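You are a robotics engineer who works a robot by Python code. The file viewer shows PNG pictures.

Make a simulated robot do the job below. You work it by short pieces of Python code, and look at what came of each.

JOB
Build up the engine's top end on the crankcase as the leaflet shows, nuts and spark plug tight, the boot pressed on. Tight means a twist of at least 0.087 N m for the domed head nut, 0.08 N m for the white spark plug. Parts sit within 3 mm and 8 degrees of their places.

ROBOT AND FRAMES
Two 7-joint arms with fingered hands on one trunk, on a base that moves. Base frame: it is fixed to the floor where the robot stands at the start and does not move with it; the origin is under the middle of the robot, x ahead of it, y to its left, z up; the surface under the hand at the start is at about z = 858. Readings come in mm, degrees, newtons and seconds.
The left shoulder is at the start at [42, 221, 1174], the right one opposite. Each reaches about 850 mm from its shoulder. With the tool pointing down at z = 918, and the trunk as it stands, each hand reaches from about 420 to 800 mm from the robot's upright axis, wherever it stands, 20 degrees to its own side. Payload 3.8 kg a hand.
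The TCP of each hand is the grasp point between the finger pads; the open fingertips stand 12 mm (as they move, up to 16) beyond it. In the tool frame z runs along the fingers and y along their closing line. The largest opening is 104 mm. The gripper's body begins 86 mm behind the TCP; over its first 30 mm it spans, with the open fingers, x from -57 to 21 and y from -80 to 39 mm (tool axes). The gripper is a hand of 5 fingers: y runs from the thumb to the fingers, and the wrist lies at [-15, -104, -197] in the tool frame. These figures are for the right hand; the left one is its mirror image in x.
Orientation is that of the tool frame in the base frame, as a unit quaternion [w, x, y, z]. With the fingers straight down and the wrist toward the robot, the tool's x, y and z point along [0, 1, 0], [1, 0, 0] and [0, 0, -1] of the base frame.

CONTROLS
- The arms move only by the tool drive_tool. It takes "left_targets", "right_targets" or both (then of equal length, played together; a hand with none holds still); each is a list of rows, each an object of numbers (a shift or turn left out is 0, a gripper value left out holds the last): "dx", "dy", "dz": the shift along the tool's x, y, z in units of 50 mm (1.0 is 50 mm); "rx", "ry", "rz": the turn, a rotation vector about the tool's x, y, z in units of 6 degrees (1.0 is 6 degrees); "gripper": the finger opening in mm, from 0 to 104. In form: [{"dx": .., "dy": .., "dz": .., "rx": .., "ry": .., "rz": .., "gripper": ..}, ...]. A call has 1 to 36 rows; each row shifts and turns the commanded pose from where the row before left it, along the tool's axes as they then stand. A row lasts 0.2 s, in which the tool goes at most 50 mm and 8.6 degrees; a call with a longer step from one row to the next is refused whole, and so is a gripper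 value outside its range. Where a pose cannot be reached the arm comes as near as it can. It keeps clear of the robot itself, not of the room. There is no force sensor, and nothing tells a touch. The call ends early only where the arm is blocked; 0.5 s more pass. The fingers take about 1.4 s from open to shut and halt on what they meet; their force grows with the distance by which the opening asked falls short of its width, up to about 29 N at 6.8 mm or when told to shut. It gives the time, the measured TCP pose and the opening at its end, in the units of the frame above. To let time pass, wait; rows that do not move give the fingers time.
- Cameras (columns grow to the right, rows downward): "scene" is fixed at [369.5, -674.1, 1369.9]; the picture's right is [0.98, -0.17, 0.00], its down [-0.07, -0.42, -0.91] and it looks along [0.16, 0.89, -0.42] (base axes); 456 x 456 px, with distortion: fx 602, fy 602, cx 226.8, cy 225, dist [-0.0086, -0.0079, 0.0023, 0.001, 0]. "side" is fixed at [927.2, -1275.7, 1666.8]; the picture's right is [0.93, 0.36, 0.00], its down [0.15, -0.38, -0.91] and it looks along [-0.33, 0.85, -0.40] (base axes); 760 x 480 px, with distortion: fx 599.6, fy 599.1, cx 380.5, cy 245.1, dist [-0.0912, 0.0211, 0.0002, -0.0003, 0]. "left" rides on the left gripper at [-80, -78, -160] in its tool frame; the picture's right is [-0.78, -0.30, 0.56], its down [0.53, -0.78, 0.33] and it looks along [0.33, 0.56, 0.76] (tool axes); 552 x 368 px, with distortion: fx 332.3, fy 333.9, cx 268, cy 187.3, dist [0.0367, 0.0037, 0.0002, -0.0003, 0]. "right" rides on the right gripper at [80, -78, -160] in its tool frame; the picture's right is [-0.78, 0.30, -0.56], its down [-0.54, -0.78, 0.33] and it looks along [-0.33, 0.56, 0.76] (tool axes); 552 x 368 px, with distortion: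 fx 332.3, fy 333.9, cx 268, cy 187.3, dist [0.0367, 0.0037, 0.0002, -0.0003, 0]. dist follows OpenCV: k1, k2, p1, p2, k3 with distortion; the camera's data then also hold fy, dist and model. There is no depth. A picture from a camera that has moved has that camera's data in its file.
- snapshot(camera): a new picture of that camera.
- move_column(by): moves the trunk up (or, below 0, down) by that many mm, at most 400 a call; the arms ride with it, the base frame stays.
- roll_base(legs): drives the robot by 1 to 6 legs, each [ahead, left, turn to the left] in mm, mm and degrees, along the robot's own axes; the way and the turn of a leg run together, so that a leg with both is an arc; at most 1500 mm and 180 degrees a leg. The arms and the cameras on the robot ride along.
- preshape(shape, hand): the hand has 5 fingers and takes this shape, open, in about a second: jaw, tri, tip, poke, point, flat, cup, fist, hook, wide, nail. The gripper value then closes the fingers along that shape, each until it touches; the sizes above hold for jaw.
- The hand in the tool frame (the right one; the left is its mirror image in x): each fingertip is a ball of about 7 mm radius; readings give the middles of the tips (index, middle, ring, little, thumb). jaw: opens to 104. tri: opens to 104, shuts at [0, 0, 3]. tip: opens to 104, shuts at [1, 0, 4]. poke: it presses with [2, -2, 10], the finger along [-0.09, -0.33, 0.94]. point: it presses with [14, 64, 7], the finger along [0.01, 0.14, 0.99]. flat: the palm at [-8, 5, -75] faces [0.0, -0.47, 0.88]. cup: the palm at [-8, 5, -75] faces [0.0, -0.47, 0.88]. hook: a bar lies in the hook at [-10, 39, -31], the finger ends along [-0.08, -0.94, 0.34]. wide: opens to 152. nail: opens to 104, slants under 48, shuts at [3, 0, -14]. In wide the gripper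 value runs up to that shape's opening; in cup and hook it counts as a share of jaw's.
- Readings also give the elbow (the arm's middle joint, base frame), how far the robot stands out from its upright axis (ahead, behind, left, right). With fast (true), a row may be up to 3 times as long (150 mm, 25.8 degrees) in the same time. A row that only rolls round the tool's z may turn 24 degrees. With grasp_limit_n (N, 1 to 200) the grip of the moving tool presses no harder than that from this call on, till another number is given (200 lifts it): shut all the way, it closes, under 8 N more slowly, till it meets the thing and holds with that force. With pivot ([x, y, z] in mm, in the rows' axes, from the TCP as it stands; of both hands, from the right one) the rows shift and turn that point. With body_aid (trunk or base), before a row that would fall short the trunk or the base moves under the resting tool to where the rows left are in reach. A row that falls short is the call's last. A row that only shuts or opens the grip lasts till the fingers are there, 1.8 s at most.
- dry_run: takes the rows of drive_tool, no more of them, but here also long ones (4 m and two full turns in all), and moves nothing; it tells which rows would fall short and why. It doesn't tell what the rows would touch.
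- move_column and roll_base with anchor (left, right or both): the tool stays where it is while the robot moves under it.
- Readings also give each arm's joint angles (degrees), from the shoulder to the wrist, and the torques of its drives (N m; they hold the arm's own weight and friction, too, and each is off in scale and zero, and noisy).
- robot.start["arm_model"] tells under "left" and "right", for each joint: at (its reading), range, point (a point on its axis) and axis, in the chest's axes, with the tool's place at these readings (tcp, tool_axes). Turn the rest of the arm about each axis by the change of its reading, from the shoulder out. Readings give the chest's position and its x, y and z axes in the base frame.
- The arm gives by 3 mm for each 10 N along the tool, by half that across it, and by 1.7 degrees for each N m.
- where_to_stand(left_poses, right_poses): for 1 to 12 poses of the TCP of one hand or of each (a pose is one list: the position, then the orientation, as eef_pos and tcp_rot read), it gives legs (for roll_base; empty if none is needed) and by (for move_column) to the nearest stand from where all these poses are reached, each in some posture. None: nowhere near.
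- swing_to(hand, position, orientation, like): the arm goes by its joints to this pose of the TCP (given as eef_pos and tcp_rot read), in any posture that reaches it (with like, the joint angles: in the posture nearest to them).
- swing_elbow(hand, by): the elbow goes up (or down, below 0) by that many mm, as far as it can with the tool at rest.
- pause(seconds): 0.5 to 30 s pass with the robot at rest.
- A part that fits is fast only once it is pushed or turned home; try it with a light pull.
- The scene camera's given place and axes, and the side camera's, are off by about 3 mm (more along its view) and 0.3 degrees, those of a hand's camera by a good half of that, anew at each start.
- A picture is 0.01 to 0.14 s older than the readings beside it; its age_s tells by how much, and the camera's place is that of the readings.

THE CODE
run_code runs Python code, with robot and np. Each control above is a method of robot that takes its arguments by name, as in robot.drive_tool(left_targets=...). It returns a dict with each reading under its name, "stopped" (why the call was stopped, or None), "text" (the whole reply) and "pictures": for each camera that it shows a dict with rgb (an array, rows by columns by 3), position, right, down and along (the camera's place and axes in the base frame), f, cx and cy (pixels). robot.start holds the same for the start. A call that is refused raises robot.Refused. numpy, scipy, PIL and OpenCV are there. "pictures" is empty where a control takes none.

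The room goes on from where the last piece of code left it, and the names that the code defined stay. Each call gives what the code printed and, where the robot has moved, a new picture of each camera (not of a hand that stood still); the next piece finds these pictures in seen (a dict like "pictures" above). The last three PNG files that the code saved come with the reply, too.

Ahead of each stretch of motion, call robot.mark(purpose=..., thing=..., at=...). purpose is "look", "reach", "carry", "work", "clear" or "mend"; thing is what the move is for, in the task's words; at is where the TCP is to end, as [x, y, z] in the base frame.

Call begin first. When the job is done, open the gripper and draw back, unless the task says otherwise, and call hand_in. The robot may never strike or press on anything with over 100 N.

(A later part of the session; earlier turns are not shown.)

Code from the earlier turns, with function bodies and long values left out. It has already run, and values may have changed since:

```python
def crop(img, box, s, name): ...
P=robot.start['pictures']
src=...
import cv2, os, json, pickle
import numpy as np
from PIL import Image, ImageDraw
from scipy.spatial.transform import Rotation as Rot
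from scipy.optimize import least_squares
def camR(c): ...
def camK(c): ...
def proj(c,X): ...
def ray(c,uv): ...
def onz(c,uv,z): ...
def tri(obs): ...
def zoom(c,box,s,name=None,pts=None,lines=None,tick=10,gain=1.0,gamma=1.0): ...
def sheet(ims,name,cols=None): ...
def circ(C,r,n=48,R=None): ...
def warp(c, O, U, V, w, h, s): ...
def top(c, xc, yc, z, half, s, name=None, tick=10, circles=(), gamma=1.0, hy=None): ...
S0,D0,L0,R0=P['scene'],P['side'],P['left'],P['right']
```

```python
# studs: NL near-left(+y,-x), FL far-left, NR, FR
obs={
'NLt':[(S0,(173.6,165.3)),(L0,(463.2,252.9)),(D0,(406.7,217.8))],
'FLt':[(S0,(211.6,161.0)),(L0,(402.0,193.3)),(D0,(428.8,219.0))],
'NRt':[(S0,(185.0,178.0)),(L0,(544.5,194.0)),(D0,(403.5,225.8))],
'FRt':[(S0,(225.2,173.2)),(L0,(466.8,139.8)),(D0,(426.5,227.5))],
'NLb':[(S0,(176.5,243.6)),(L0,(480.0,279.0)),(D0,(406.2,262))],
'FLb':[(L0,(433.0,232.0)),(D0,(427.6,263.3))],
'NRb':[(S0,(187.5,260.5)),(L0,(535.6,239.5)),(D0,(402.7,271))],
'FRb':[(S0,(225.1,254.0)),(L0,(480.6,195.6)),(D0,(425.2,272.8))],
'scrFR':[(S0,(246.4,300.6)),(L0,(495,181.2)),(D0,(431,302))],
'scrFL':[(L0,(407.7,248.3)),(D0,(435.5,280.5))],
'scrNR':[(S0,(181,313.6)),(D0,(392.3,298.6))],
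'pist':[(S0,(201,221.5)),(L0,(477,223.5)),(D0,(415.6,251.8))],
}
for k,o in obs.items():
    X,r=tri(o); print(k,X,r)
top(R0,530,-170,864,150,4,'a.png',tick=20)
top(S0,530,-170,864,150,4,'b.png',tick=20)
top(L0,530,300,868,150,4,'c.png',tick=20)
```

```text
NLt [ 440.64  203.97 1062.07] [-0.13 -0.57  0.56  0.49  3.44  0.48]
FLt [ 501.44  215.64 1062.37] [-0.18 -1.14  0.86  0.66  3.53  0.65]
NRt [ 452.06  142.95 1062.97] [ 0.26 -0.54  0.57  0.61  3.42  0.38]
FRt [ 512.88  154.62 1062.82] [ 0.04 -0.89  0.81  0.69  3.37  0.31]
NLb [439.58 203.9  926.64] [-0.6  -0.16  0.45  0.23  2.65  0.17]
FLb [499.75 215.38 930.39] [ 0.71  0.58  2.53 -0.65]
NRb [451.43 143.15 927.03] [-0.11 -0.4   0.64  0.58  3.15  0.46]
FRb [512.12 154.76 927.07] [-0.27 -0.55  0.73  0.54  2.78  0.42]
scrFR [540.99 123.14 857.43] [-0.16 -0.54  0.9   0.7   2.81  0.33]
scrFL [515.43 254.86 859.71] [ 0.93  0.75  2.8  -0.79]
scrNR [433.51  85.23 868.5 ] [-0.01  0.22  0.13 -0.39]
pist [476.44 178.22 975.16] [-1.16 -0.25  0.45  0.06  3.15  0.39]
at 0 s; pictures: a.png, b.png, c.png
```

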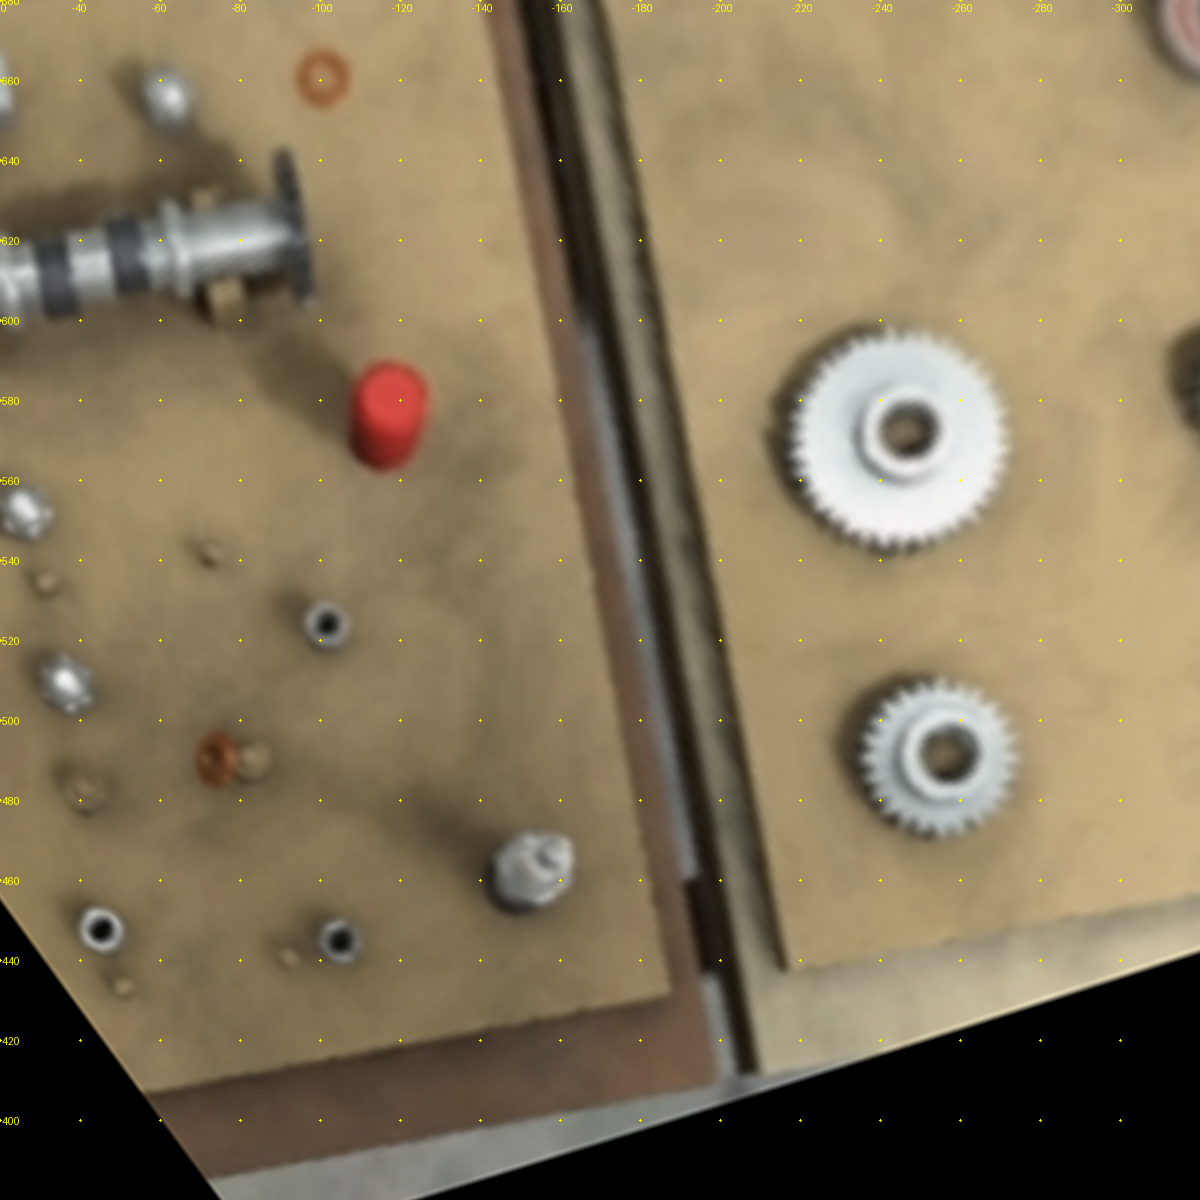

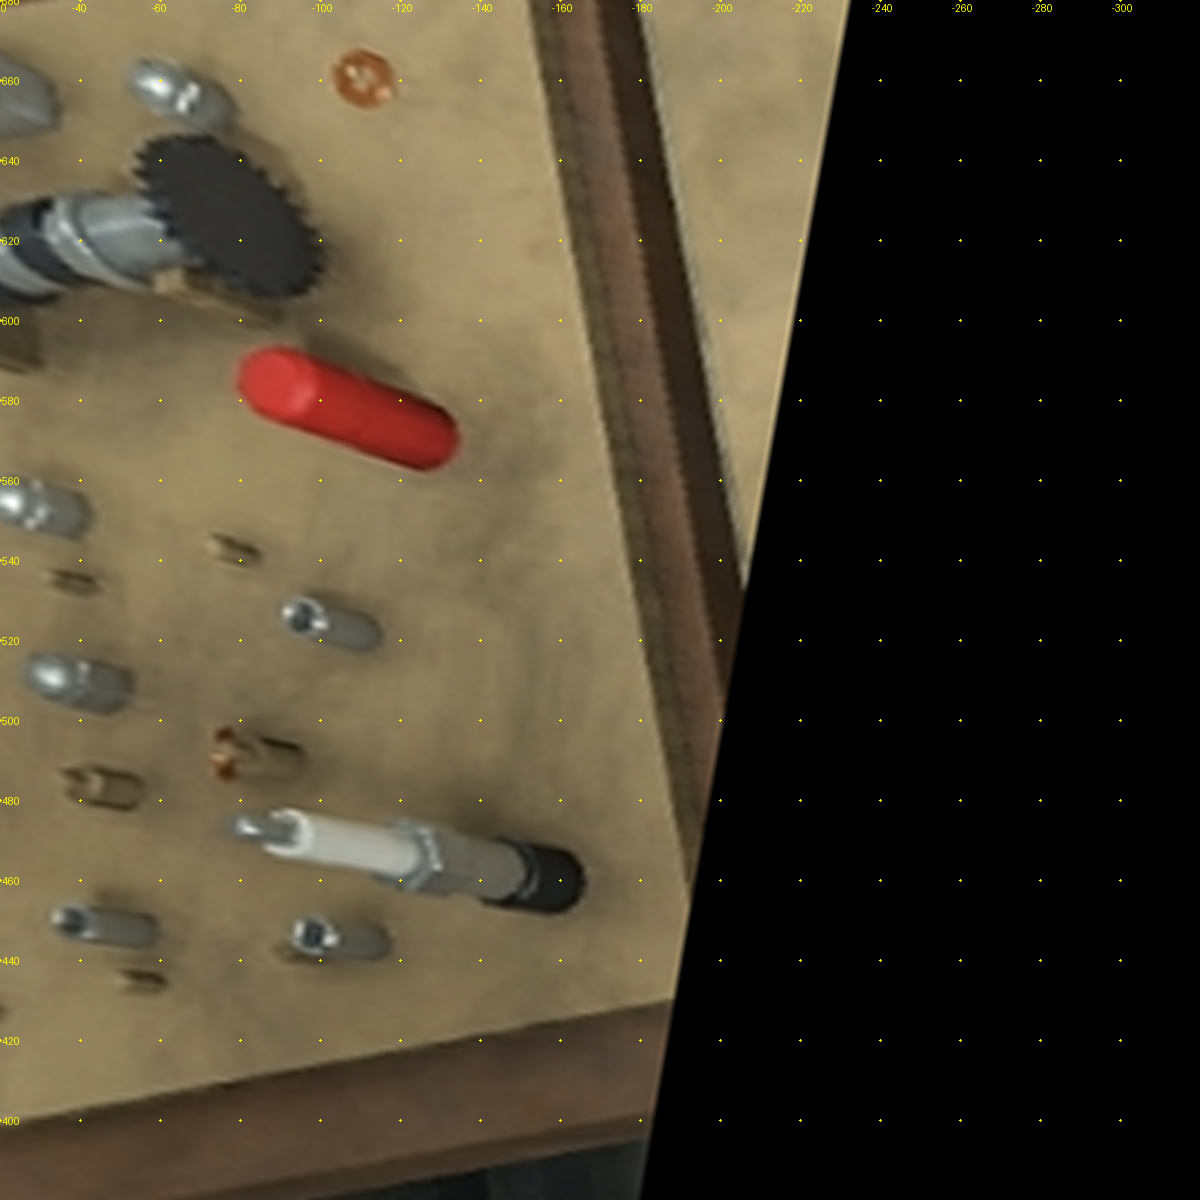

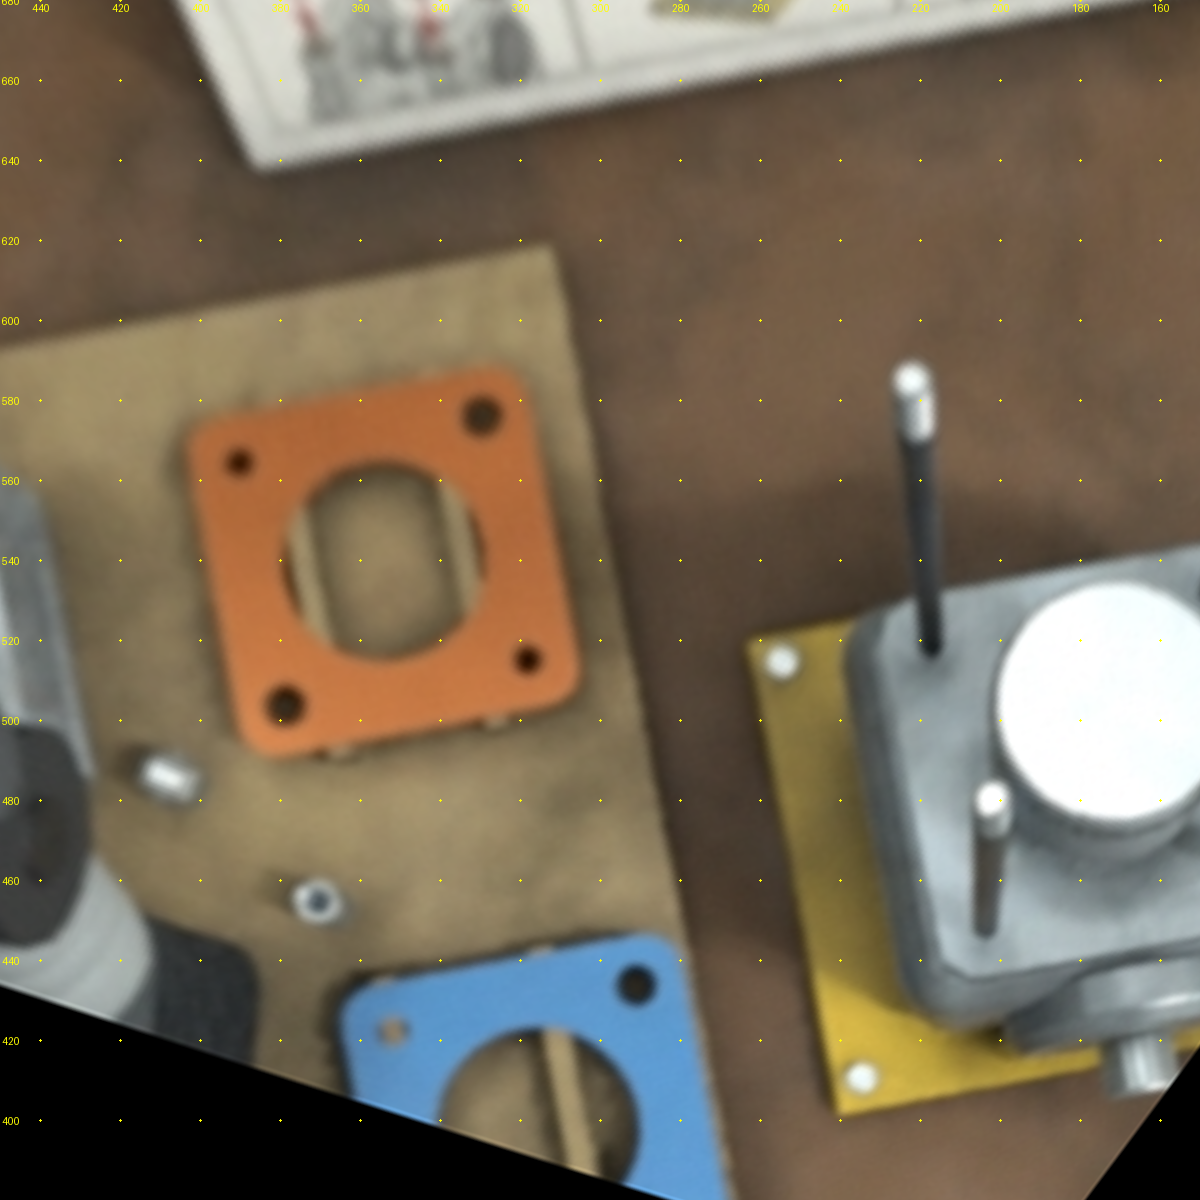

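```python
# leaflet corners
BL,_=tri([(S0,(271.3,228.5)),(L0,(296.5,220.3)),(D0,(487.5,268))]); print(BL,_)
BR,_=tri([(S0,(395.3,347.5)),(L0,(513.5,25)),(R0,(116,136.5))]); print(BR,_)
TL,_=tri([(S0,(346.6,93.5)),(L0,(151.5,94))]); print(TL,_)
U=(BR-BL)/np.linalg.norm(BR-BL); V=BL-TL; V-=U*(V@U); H=np.linalg.norm(V); V/=H; W=np.linalg.norm(BR-BL); print(W,H,U,V)
Image.fromarray(warp(S0,BL-V*H,U,V,W,H,4)).save('a.png')
Image.fromarray(warp(L0,BL-V*H,U,V,W,H,4)).save('b.png')
sheet([zoom(D0,(300,70,470,215),5,tick=0),zoom(S0,(110,0,360,100),3.5,tick=0)],'c.png')
```

```text
[643.63 388.4  854.31] [-1.71 -1.68  1.13  0.02  2.86  1.65]
[727.3  -23.07 849.66] [-0.11 -0.55  0.23  1.1   1.43 -0.27]
[ 796.48  421.41 1111.53] [ 0.49 -0.9   0.5   0.49]
419.92021951546417 300.9950709722613 [ 0.2  -0.98 -0.01] [-0.51 -0.09 -0.85]
at 0 s; pictures: a.png, b.png, c.png
```

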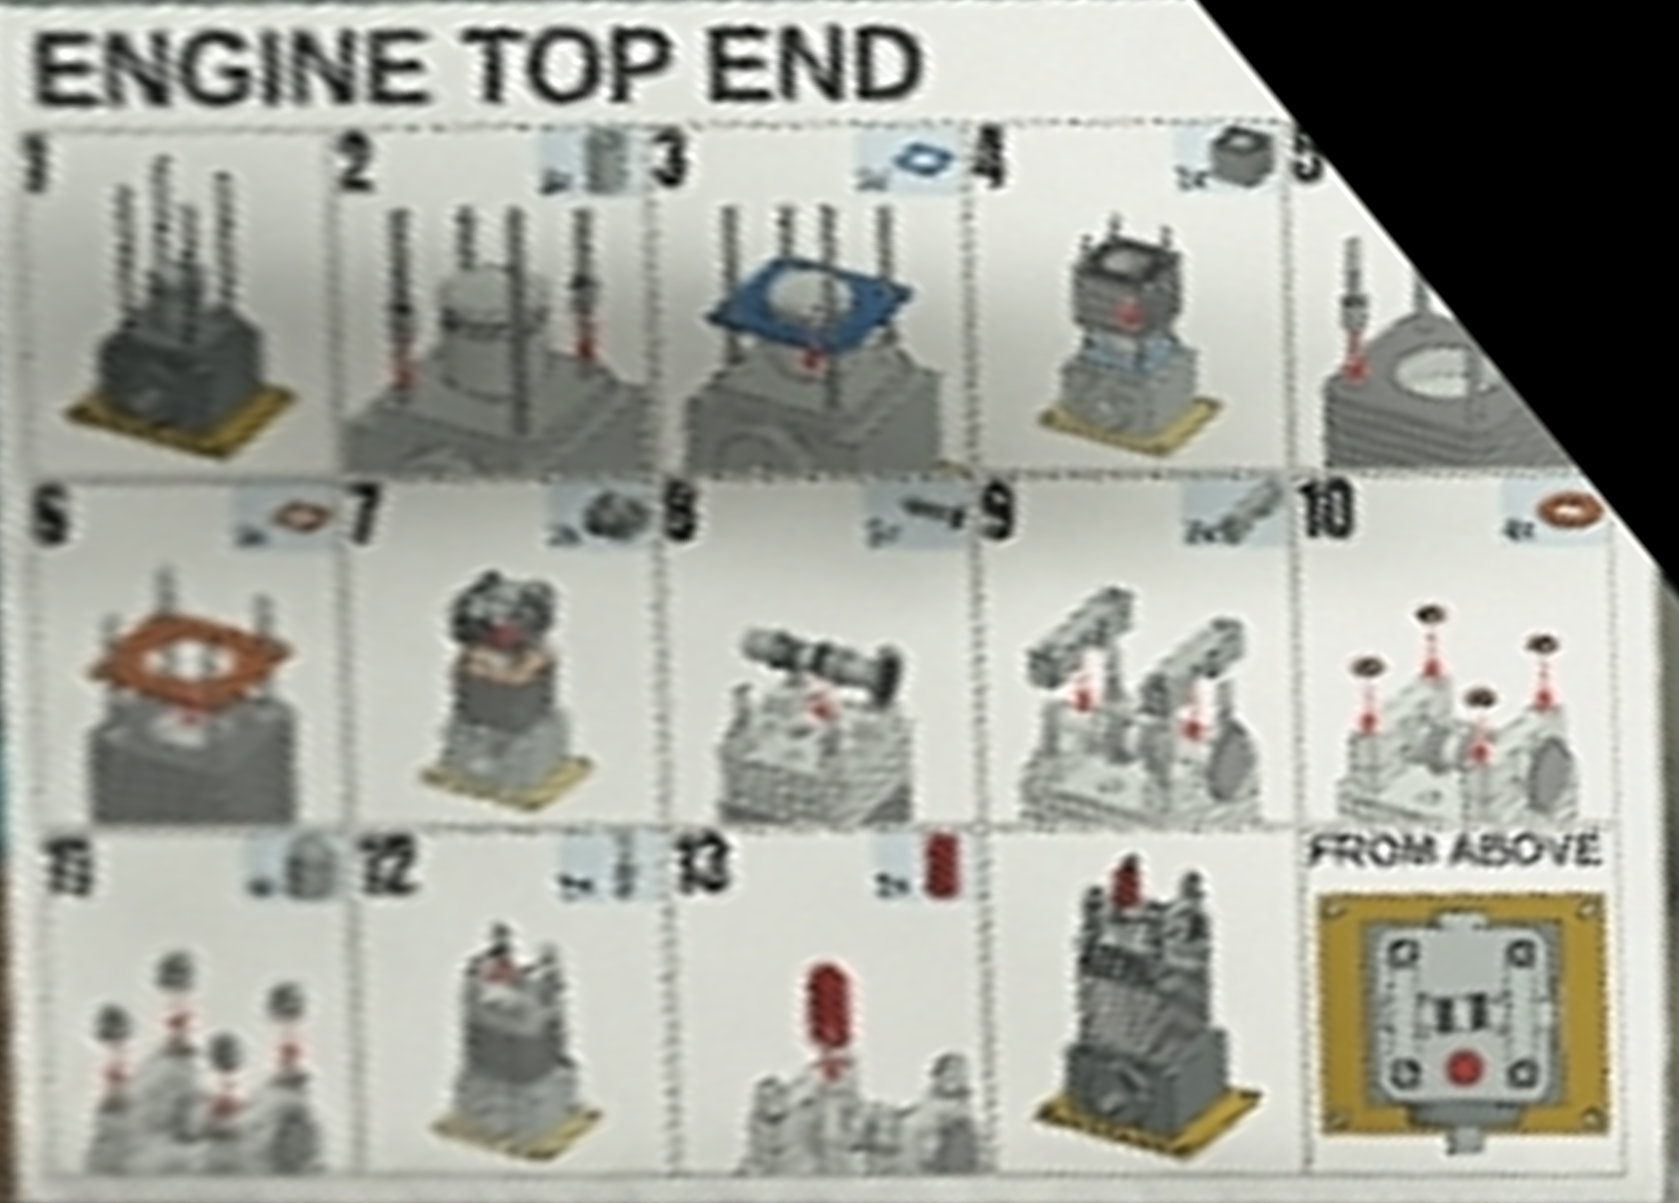

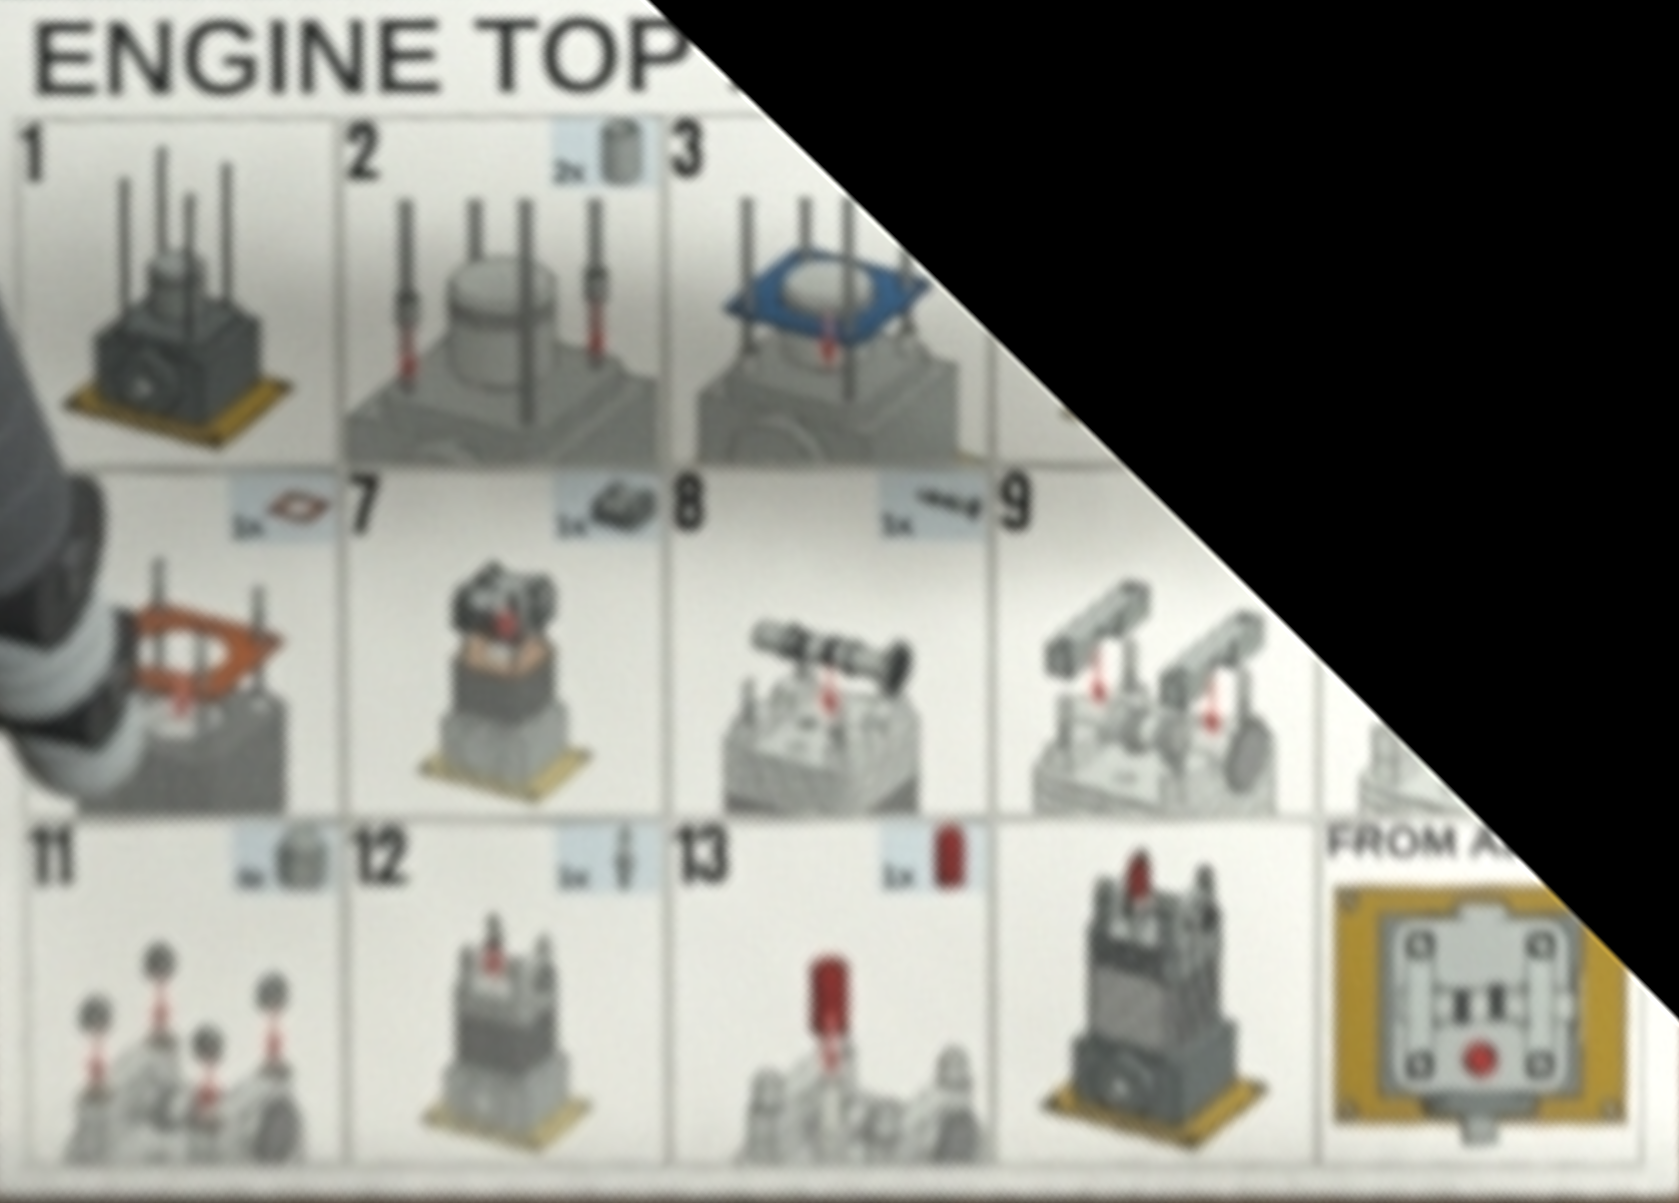

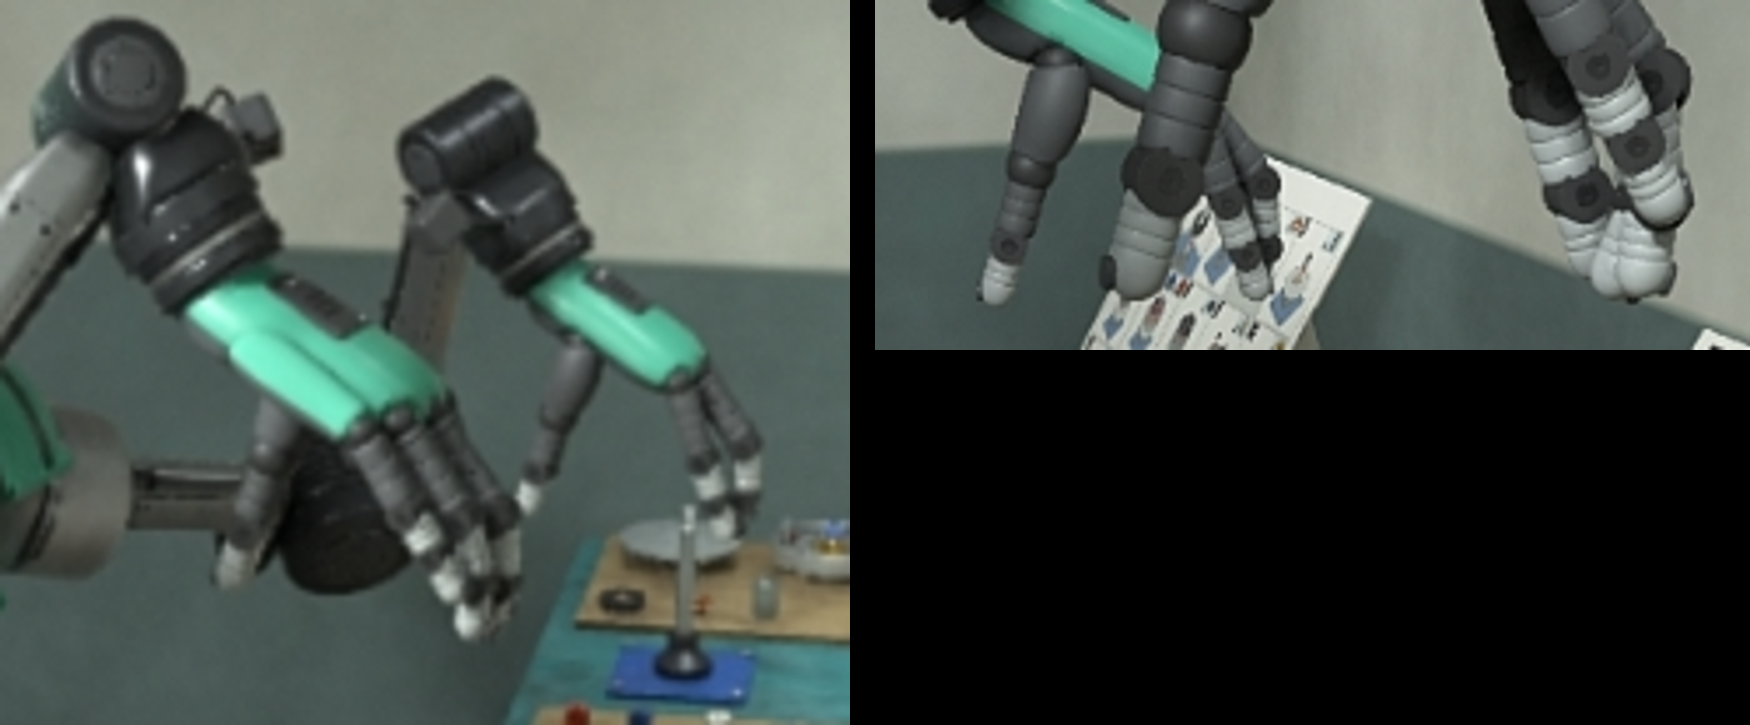

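```python
src2 = r'''
AM=robot.start['arm_model']
def q2R(q): return Rot.from_quat([q[1],q[2],q[3],q[0]]).as_matrix()
def R2q(R):
    q=Rot.from_matrix(R).as_quat(); return [q[3],q[0],q[1],q[2]]
def rot(ax,deg):
    ax={'x':[1,0,0],'y':[0,1,0],'z':[0,0,1]}[ax] if isinstance(ax,str) else ax
    ax=np.array(ax,float); ax/=np.linalg.norm(ax)
    a=np.radians(deg); K=np.array([[0,-ax[2],ax[1]],[ax[2],0,-ax[0]],[-ax[1],ax[0],0]])
    return np.eye(3)+np.sin(a)*K+(1-np.cos(a))*K@K
RD=np.array([[0,1,0],[1,0,0],[0,0,-1.]]).T
def ori(yaw=0,pitch=0,roll=0):
    # yaw about base z (0: fingers ahead, thumb near); pitch about tool x (+: tips swing toward the fingers' side); roll about tool y
    return rot('z',yaw)@RD@rot('x',-pitch)@rot('y',roll)
def fk(h,q,chest):
    m=AM[h]; R=np.eye(3); t=np.zeros(3); pts=[]; axs=[]
    for i in range(7):
        a=np.array(m['axis'][i]); p=np.array(m['point'][i])
        pts.append(R@p+t); axs.append(R@a)
        Ri=rot(a,q[i]-m['at'][i]); t=R@(p-Ri@p)+t; R=R@Ri
    C,CR=chest
    T=R@np.array(m['tcp'])+t; TR=R@np.array(m['tool_axes']).T
    return C+CR@T, CR@TR, np.array(pts)@CR.T+C, np.array(axs)@CR.T
def chest_of(r,dz=0): return (np.array(r['chest position'])+[0,0,dz], np.array(r['chest axes']).T)
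def ik(h,p,R,chest,q0,margin=2,iters=60):
    rg=np.array(AM[h]['range']); lo=rg[:,0]+margin; hi=rg[:,1]-margin
    q=np.clip(np.array(q0,float),lo,hi)
    for it in range(iters):
        T,TR,pts,axs=fk(h,q,chest)
        e=np.r_[p-T,200*Rot.from_matrix(R@TR.T).as_rotvec()]
        if np.linalg.norm(e)<0.3: break
        J=np.r_[np.cross(axs,T-pts).T,200*axs.T]
        w=np.ones(7)
        for _ in range(3):
            dq=w*((J*w).T@np.linalg.solve((J*w)@(J*w).T+100*np.eye(6),e))
            bad=((q<=lo+1e-6)&(dq<0))|((q>=hi-1e-6)&(dq>0))
            if not bad.any(): break
            w[bad]=0
        dq=np.degrees(dq); m=np.abs(dq).max()
        if m>15: dq*=15/m
        q=np.clip(q+dq,lo,hi)
    return q,np.linalg.norm(e)
'''
open('lib2.py','w').write(src2); exec(src2)
st=robot.start
for h in ('left','right'):
    T,TR,pts,axs=fk(h,st[h+'_joint angles'],chest_of(st)); print(T,st[h+'_eef_pos'],pts[3],st[h+'_elbow'])
import time
def yawrange(h,p,dz,pitch=0,roll=0,y0=0,margin=3):
    ch=chest_of(st,dz); q,e=ik(h,np.array(p,float),ori(y0,pitch,roll),ch,st[h+'_joint angles'],margin,200)
    if e>1: return None
    out=[]
    for sg in (-1,1):
        qq=q.copy(); y=y0
        while abs(y-y0)<270:
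            q2,e=ik(h,np.array(p,float),ori(y+sg*5,pitch,roll),ch,qq,margin)
            if e>1: break
            qq=q2; y+=sg*5
        out.append(y)
    return out,q.round()
for dz in (0,100,200):
    print('dz',dz)
    for h,y0 in (('left',-30),('right',40)):
        for nm,p in (('NL',[440,204,1075]),('FR',[513,155,1075]),('dowelR',[447,-45,868]),('washer',[660,-100,862]),('blue',[400,315,868]),('head',[520,480,890])):
            print(h,nm,yawrange(h,p,dz,y0=y0))
a=warp(S0,[340,287,1400],[1,0,0],[0,0,-1],220,250,4); b=warp(D0,[340,287,1400],[1,0,0],[0,0,-1],220,250,4)
ims=[]
for x in (a,b):
    im=Image.fromarray(x); d=ImageDraw.Draw(im)
    for y in range(-120,100,20):
        d.text(((462+y-340)*4,2),str(y),fill=(255,255,0))
        for z in range(-220,21,20):
            u,v=(462+y-340)*4,(1400-1176+z)*4; d.ellipse([u-1,v-1,u+1,v+1],fill=(255,0,0))
    for z in range(-220,21,20): d.text((2,(1400-1176+z)*4-5),str(z),fill=(255,255,0))
    ims.append(im)
sheet(ims,'a.png')
```

```text
[ 461.65  288.03 1176.6 ] [462.0, 287.1, 1176.1] [ 219.82  446.23 1111.41] [219.7, 447.6, 1113.9]
[ 480.04 -161.03 1270.86] [481.0, -161.1, 1271.8] [ 270.64 -392.16 1243.24] [271.5, -393.1, 1245.8]
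dz 0
left NL ([-210, 130], array([ 48.,  52., -14., 127.,  70., -98.,  17.]))
left FR ([-165, 140], array([ 62.,  40., -29., 111.,  61., -96.,  15.]))
left dowelR ([-230, 40], array([ 47.,  23., -60., 113.,  26., -81.,  38.]))
left washer ([-55, 10], array([ 72.,  -8., -56.,  40.,  39., -56.,  11.]))
left blue ([-210, 100], array([-13.,  47.,  19., 126.,  62., -72., -15.]))
left head ([-90, 165], array([ 25.,  57.,   0.,  79.,  78., -74., -41.]))
right NL ([-20, 70], array([  96.,   -1.,  -73.,   88., -119.,   82., -133.]))
right FR ([-40, 55], array([  94.,    5.,  -70.,   82., -117.,   78., -146.]))
right dowelR ([-230, 60], array([  63.,   48.,  -73.,  120., -133.,   61., -148.]))
right washer None
right blue None
right head None
dz 100
left NL ([-220, 120], array([ 27.,  55., -13., 130.,  61., -83.,  13.]))
left FR ([-205, 130], array([ 47.,  42., -30., 114.,  54., -84.,  13.]))
left dowelR ([-190, 65], array([ 37.,  21., -61., 103.,  17., -68.,  35.]))
left washer None
left blue ([-210, 125], array([-16.,  47.,   8., 116.,  58., -56., -20.]))
left head ([-75, 150], array([ 23.,  51.,  -4.,  69.,  77., -65., -50.]))
right NL ([-25, 70], array([  86.,    1.,  -81.,   91., -128.,   74., -130.]))
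right FR ([-40, 60], array([  84.,    7.,  -76.,   85., -125.,   70., -143.]))
right dowelR ([-230, 65], array([  56.,   45.,  -80.,  110., -143.,   49., -146.]))
right washer None
right blue None
right head None
dz 200
left NL ([-225, 80], array([ 14.,  54., -16., 126.,  51., -69.,   9.]))
left FR ([-205, 75], array([ 35.,  43., -33., 111.,  47., -72.,  10.]))
left dowelR ([-140, 85], array([ 31.,  17., -62.,  88.,  10., -53.,  34.]))
left washer None
left blue ([-200, 220], array([-11.,  47.,  -7., 101.,  58., -40., -26.]))
left head ([-50, 125], array([ 28.,  43.,  -8.,  51.,  78., -57., -64.]))
right NL ([-20, 70], array([  77.,    2.,  -88.,   88., -138.,   66., -128.]))
right FR ([-35, 60], array([  76.,    7.,  -82.,   81., -133.,   61., -142.]))
right dowelR ([30, 70], array([  50.,   38.,  -85.,   94., -152.,   37., -144.]))
right washer None
right blue None
right head None
at 0 s; pictures: a.png
```

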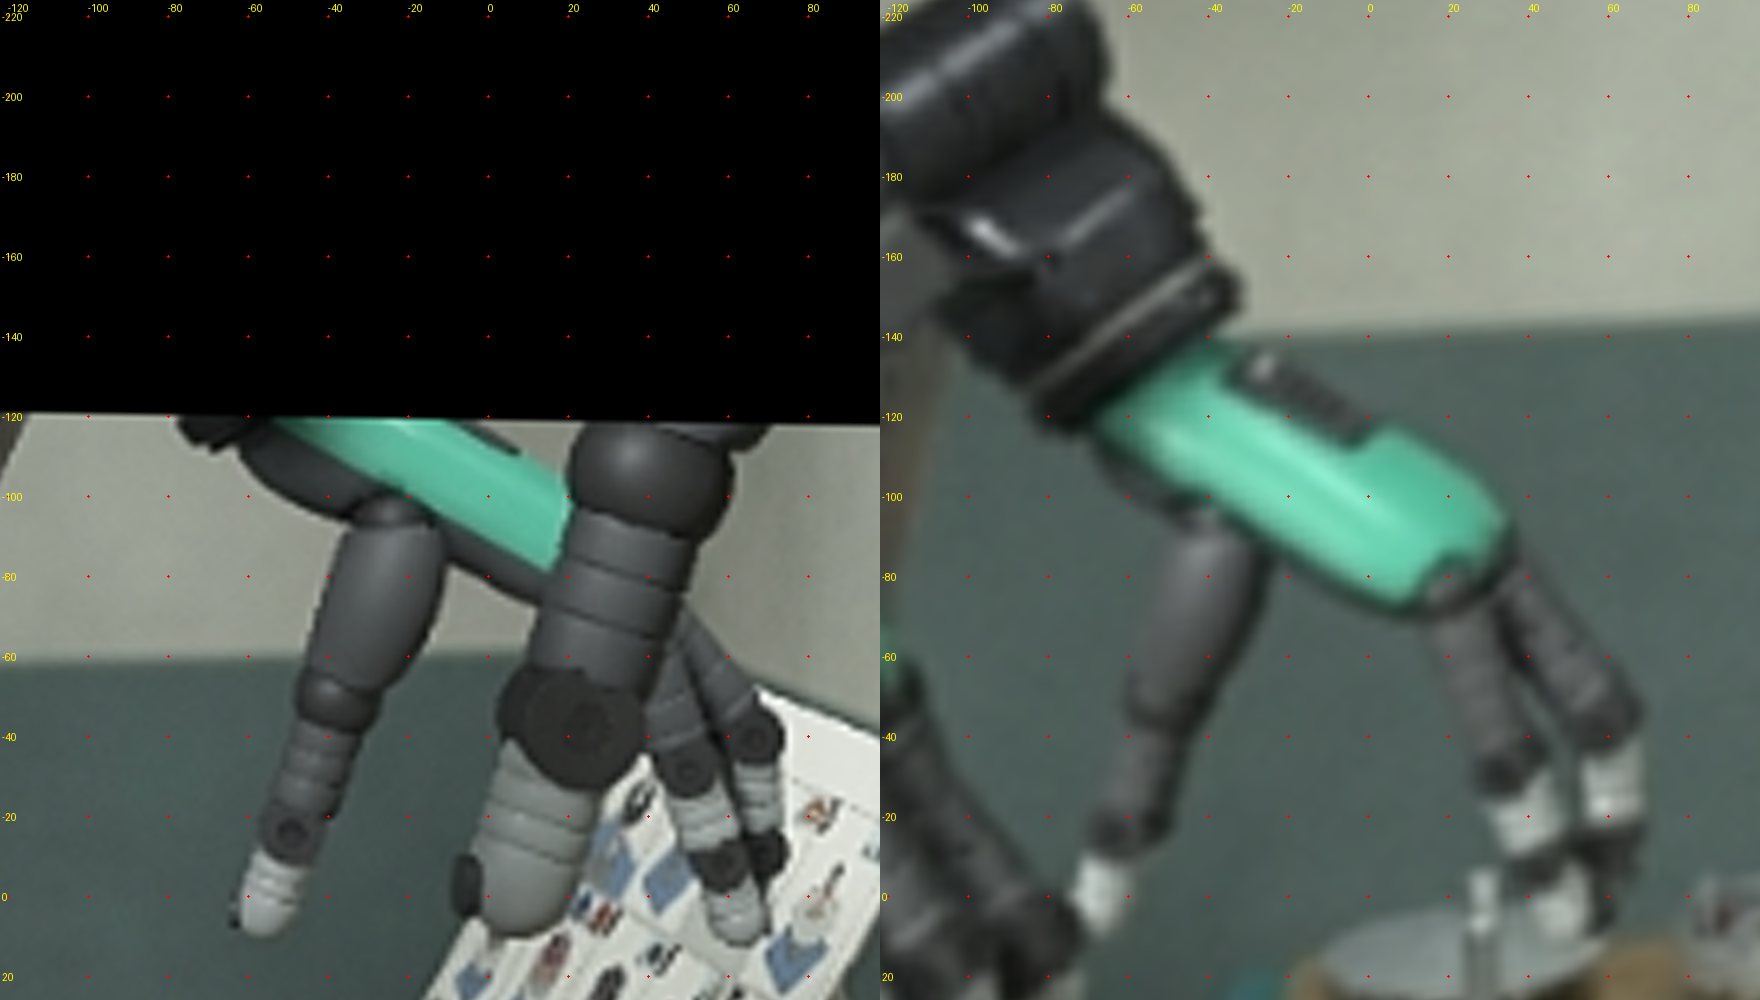

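```python
zoom(S0,(148,295,288,445),8,'a.png')
zoom(S0,(280,295,425,420),8,'b.png')
zoom(R0,(0,110,175,350),6,'c.png')
```

```text
at 0 s; pictures: a.png, b.png, c.png
```

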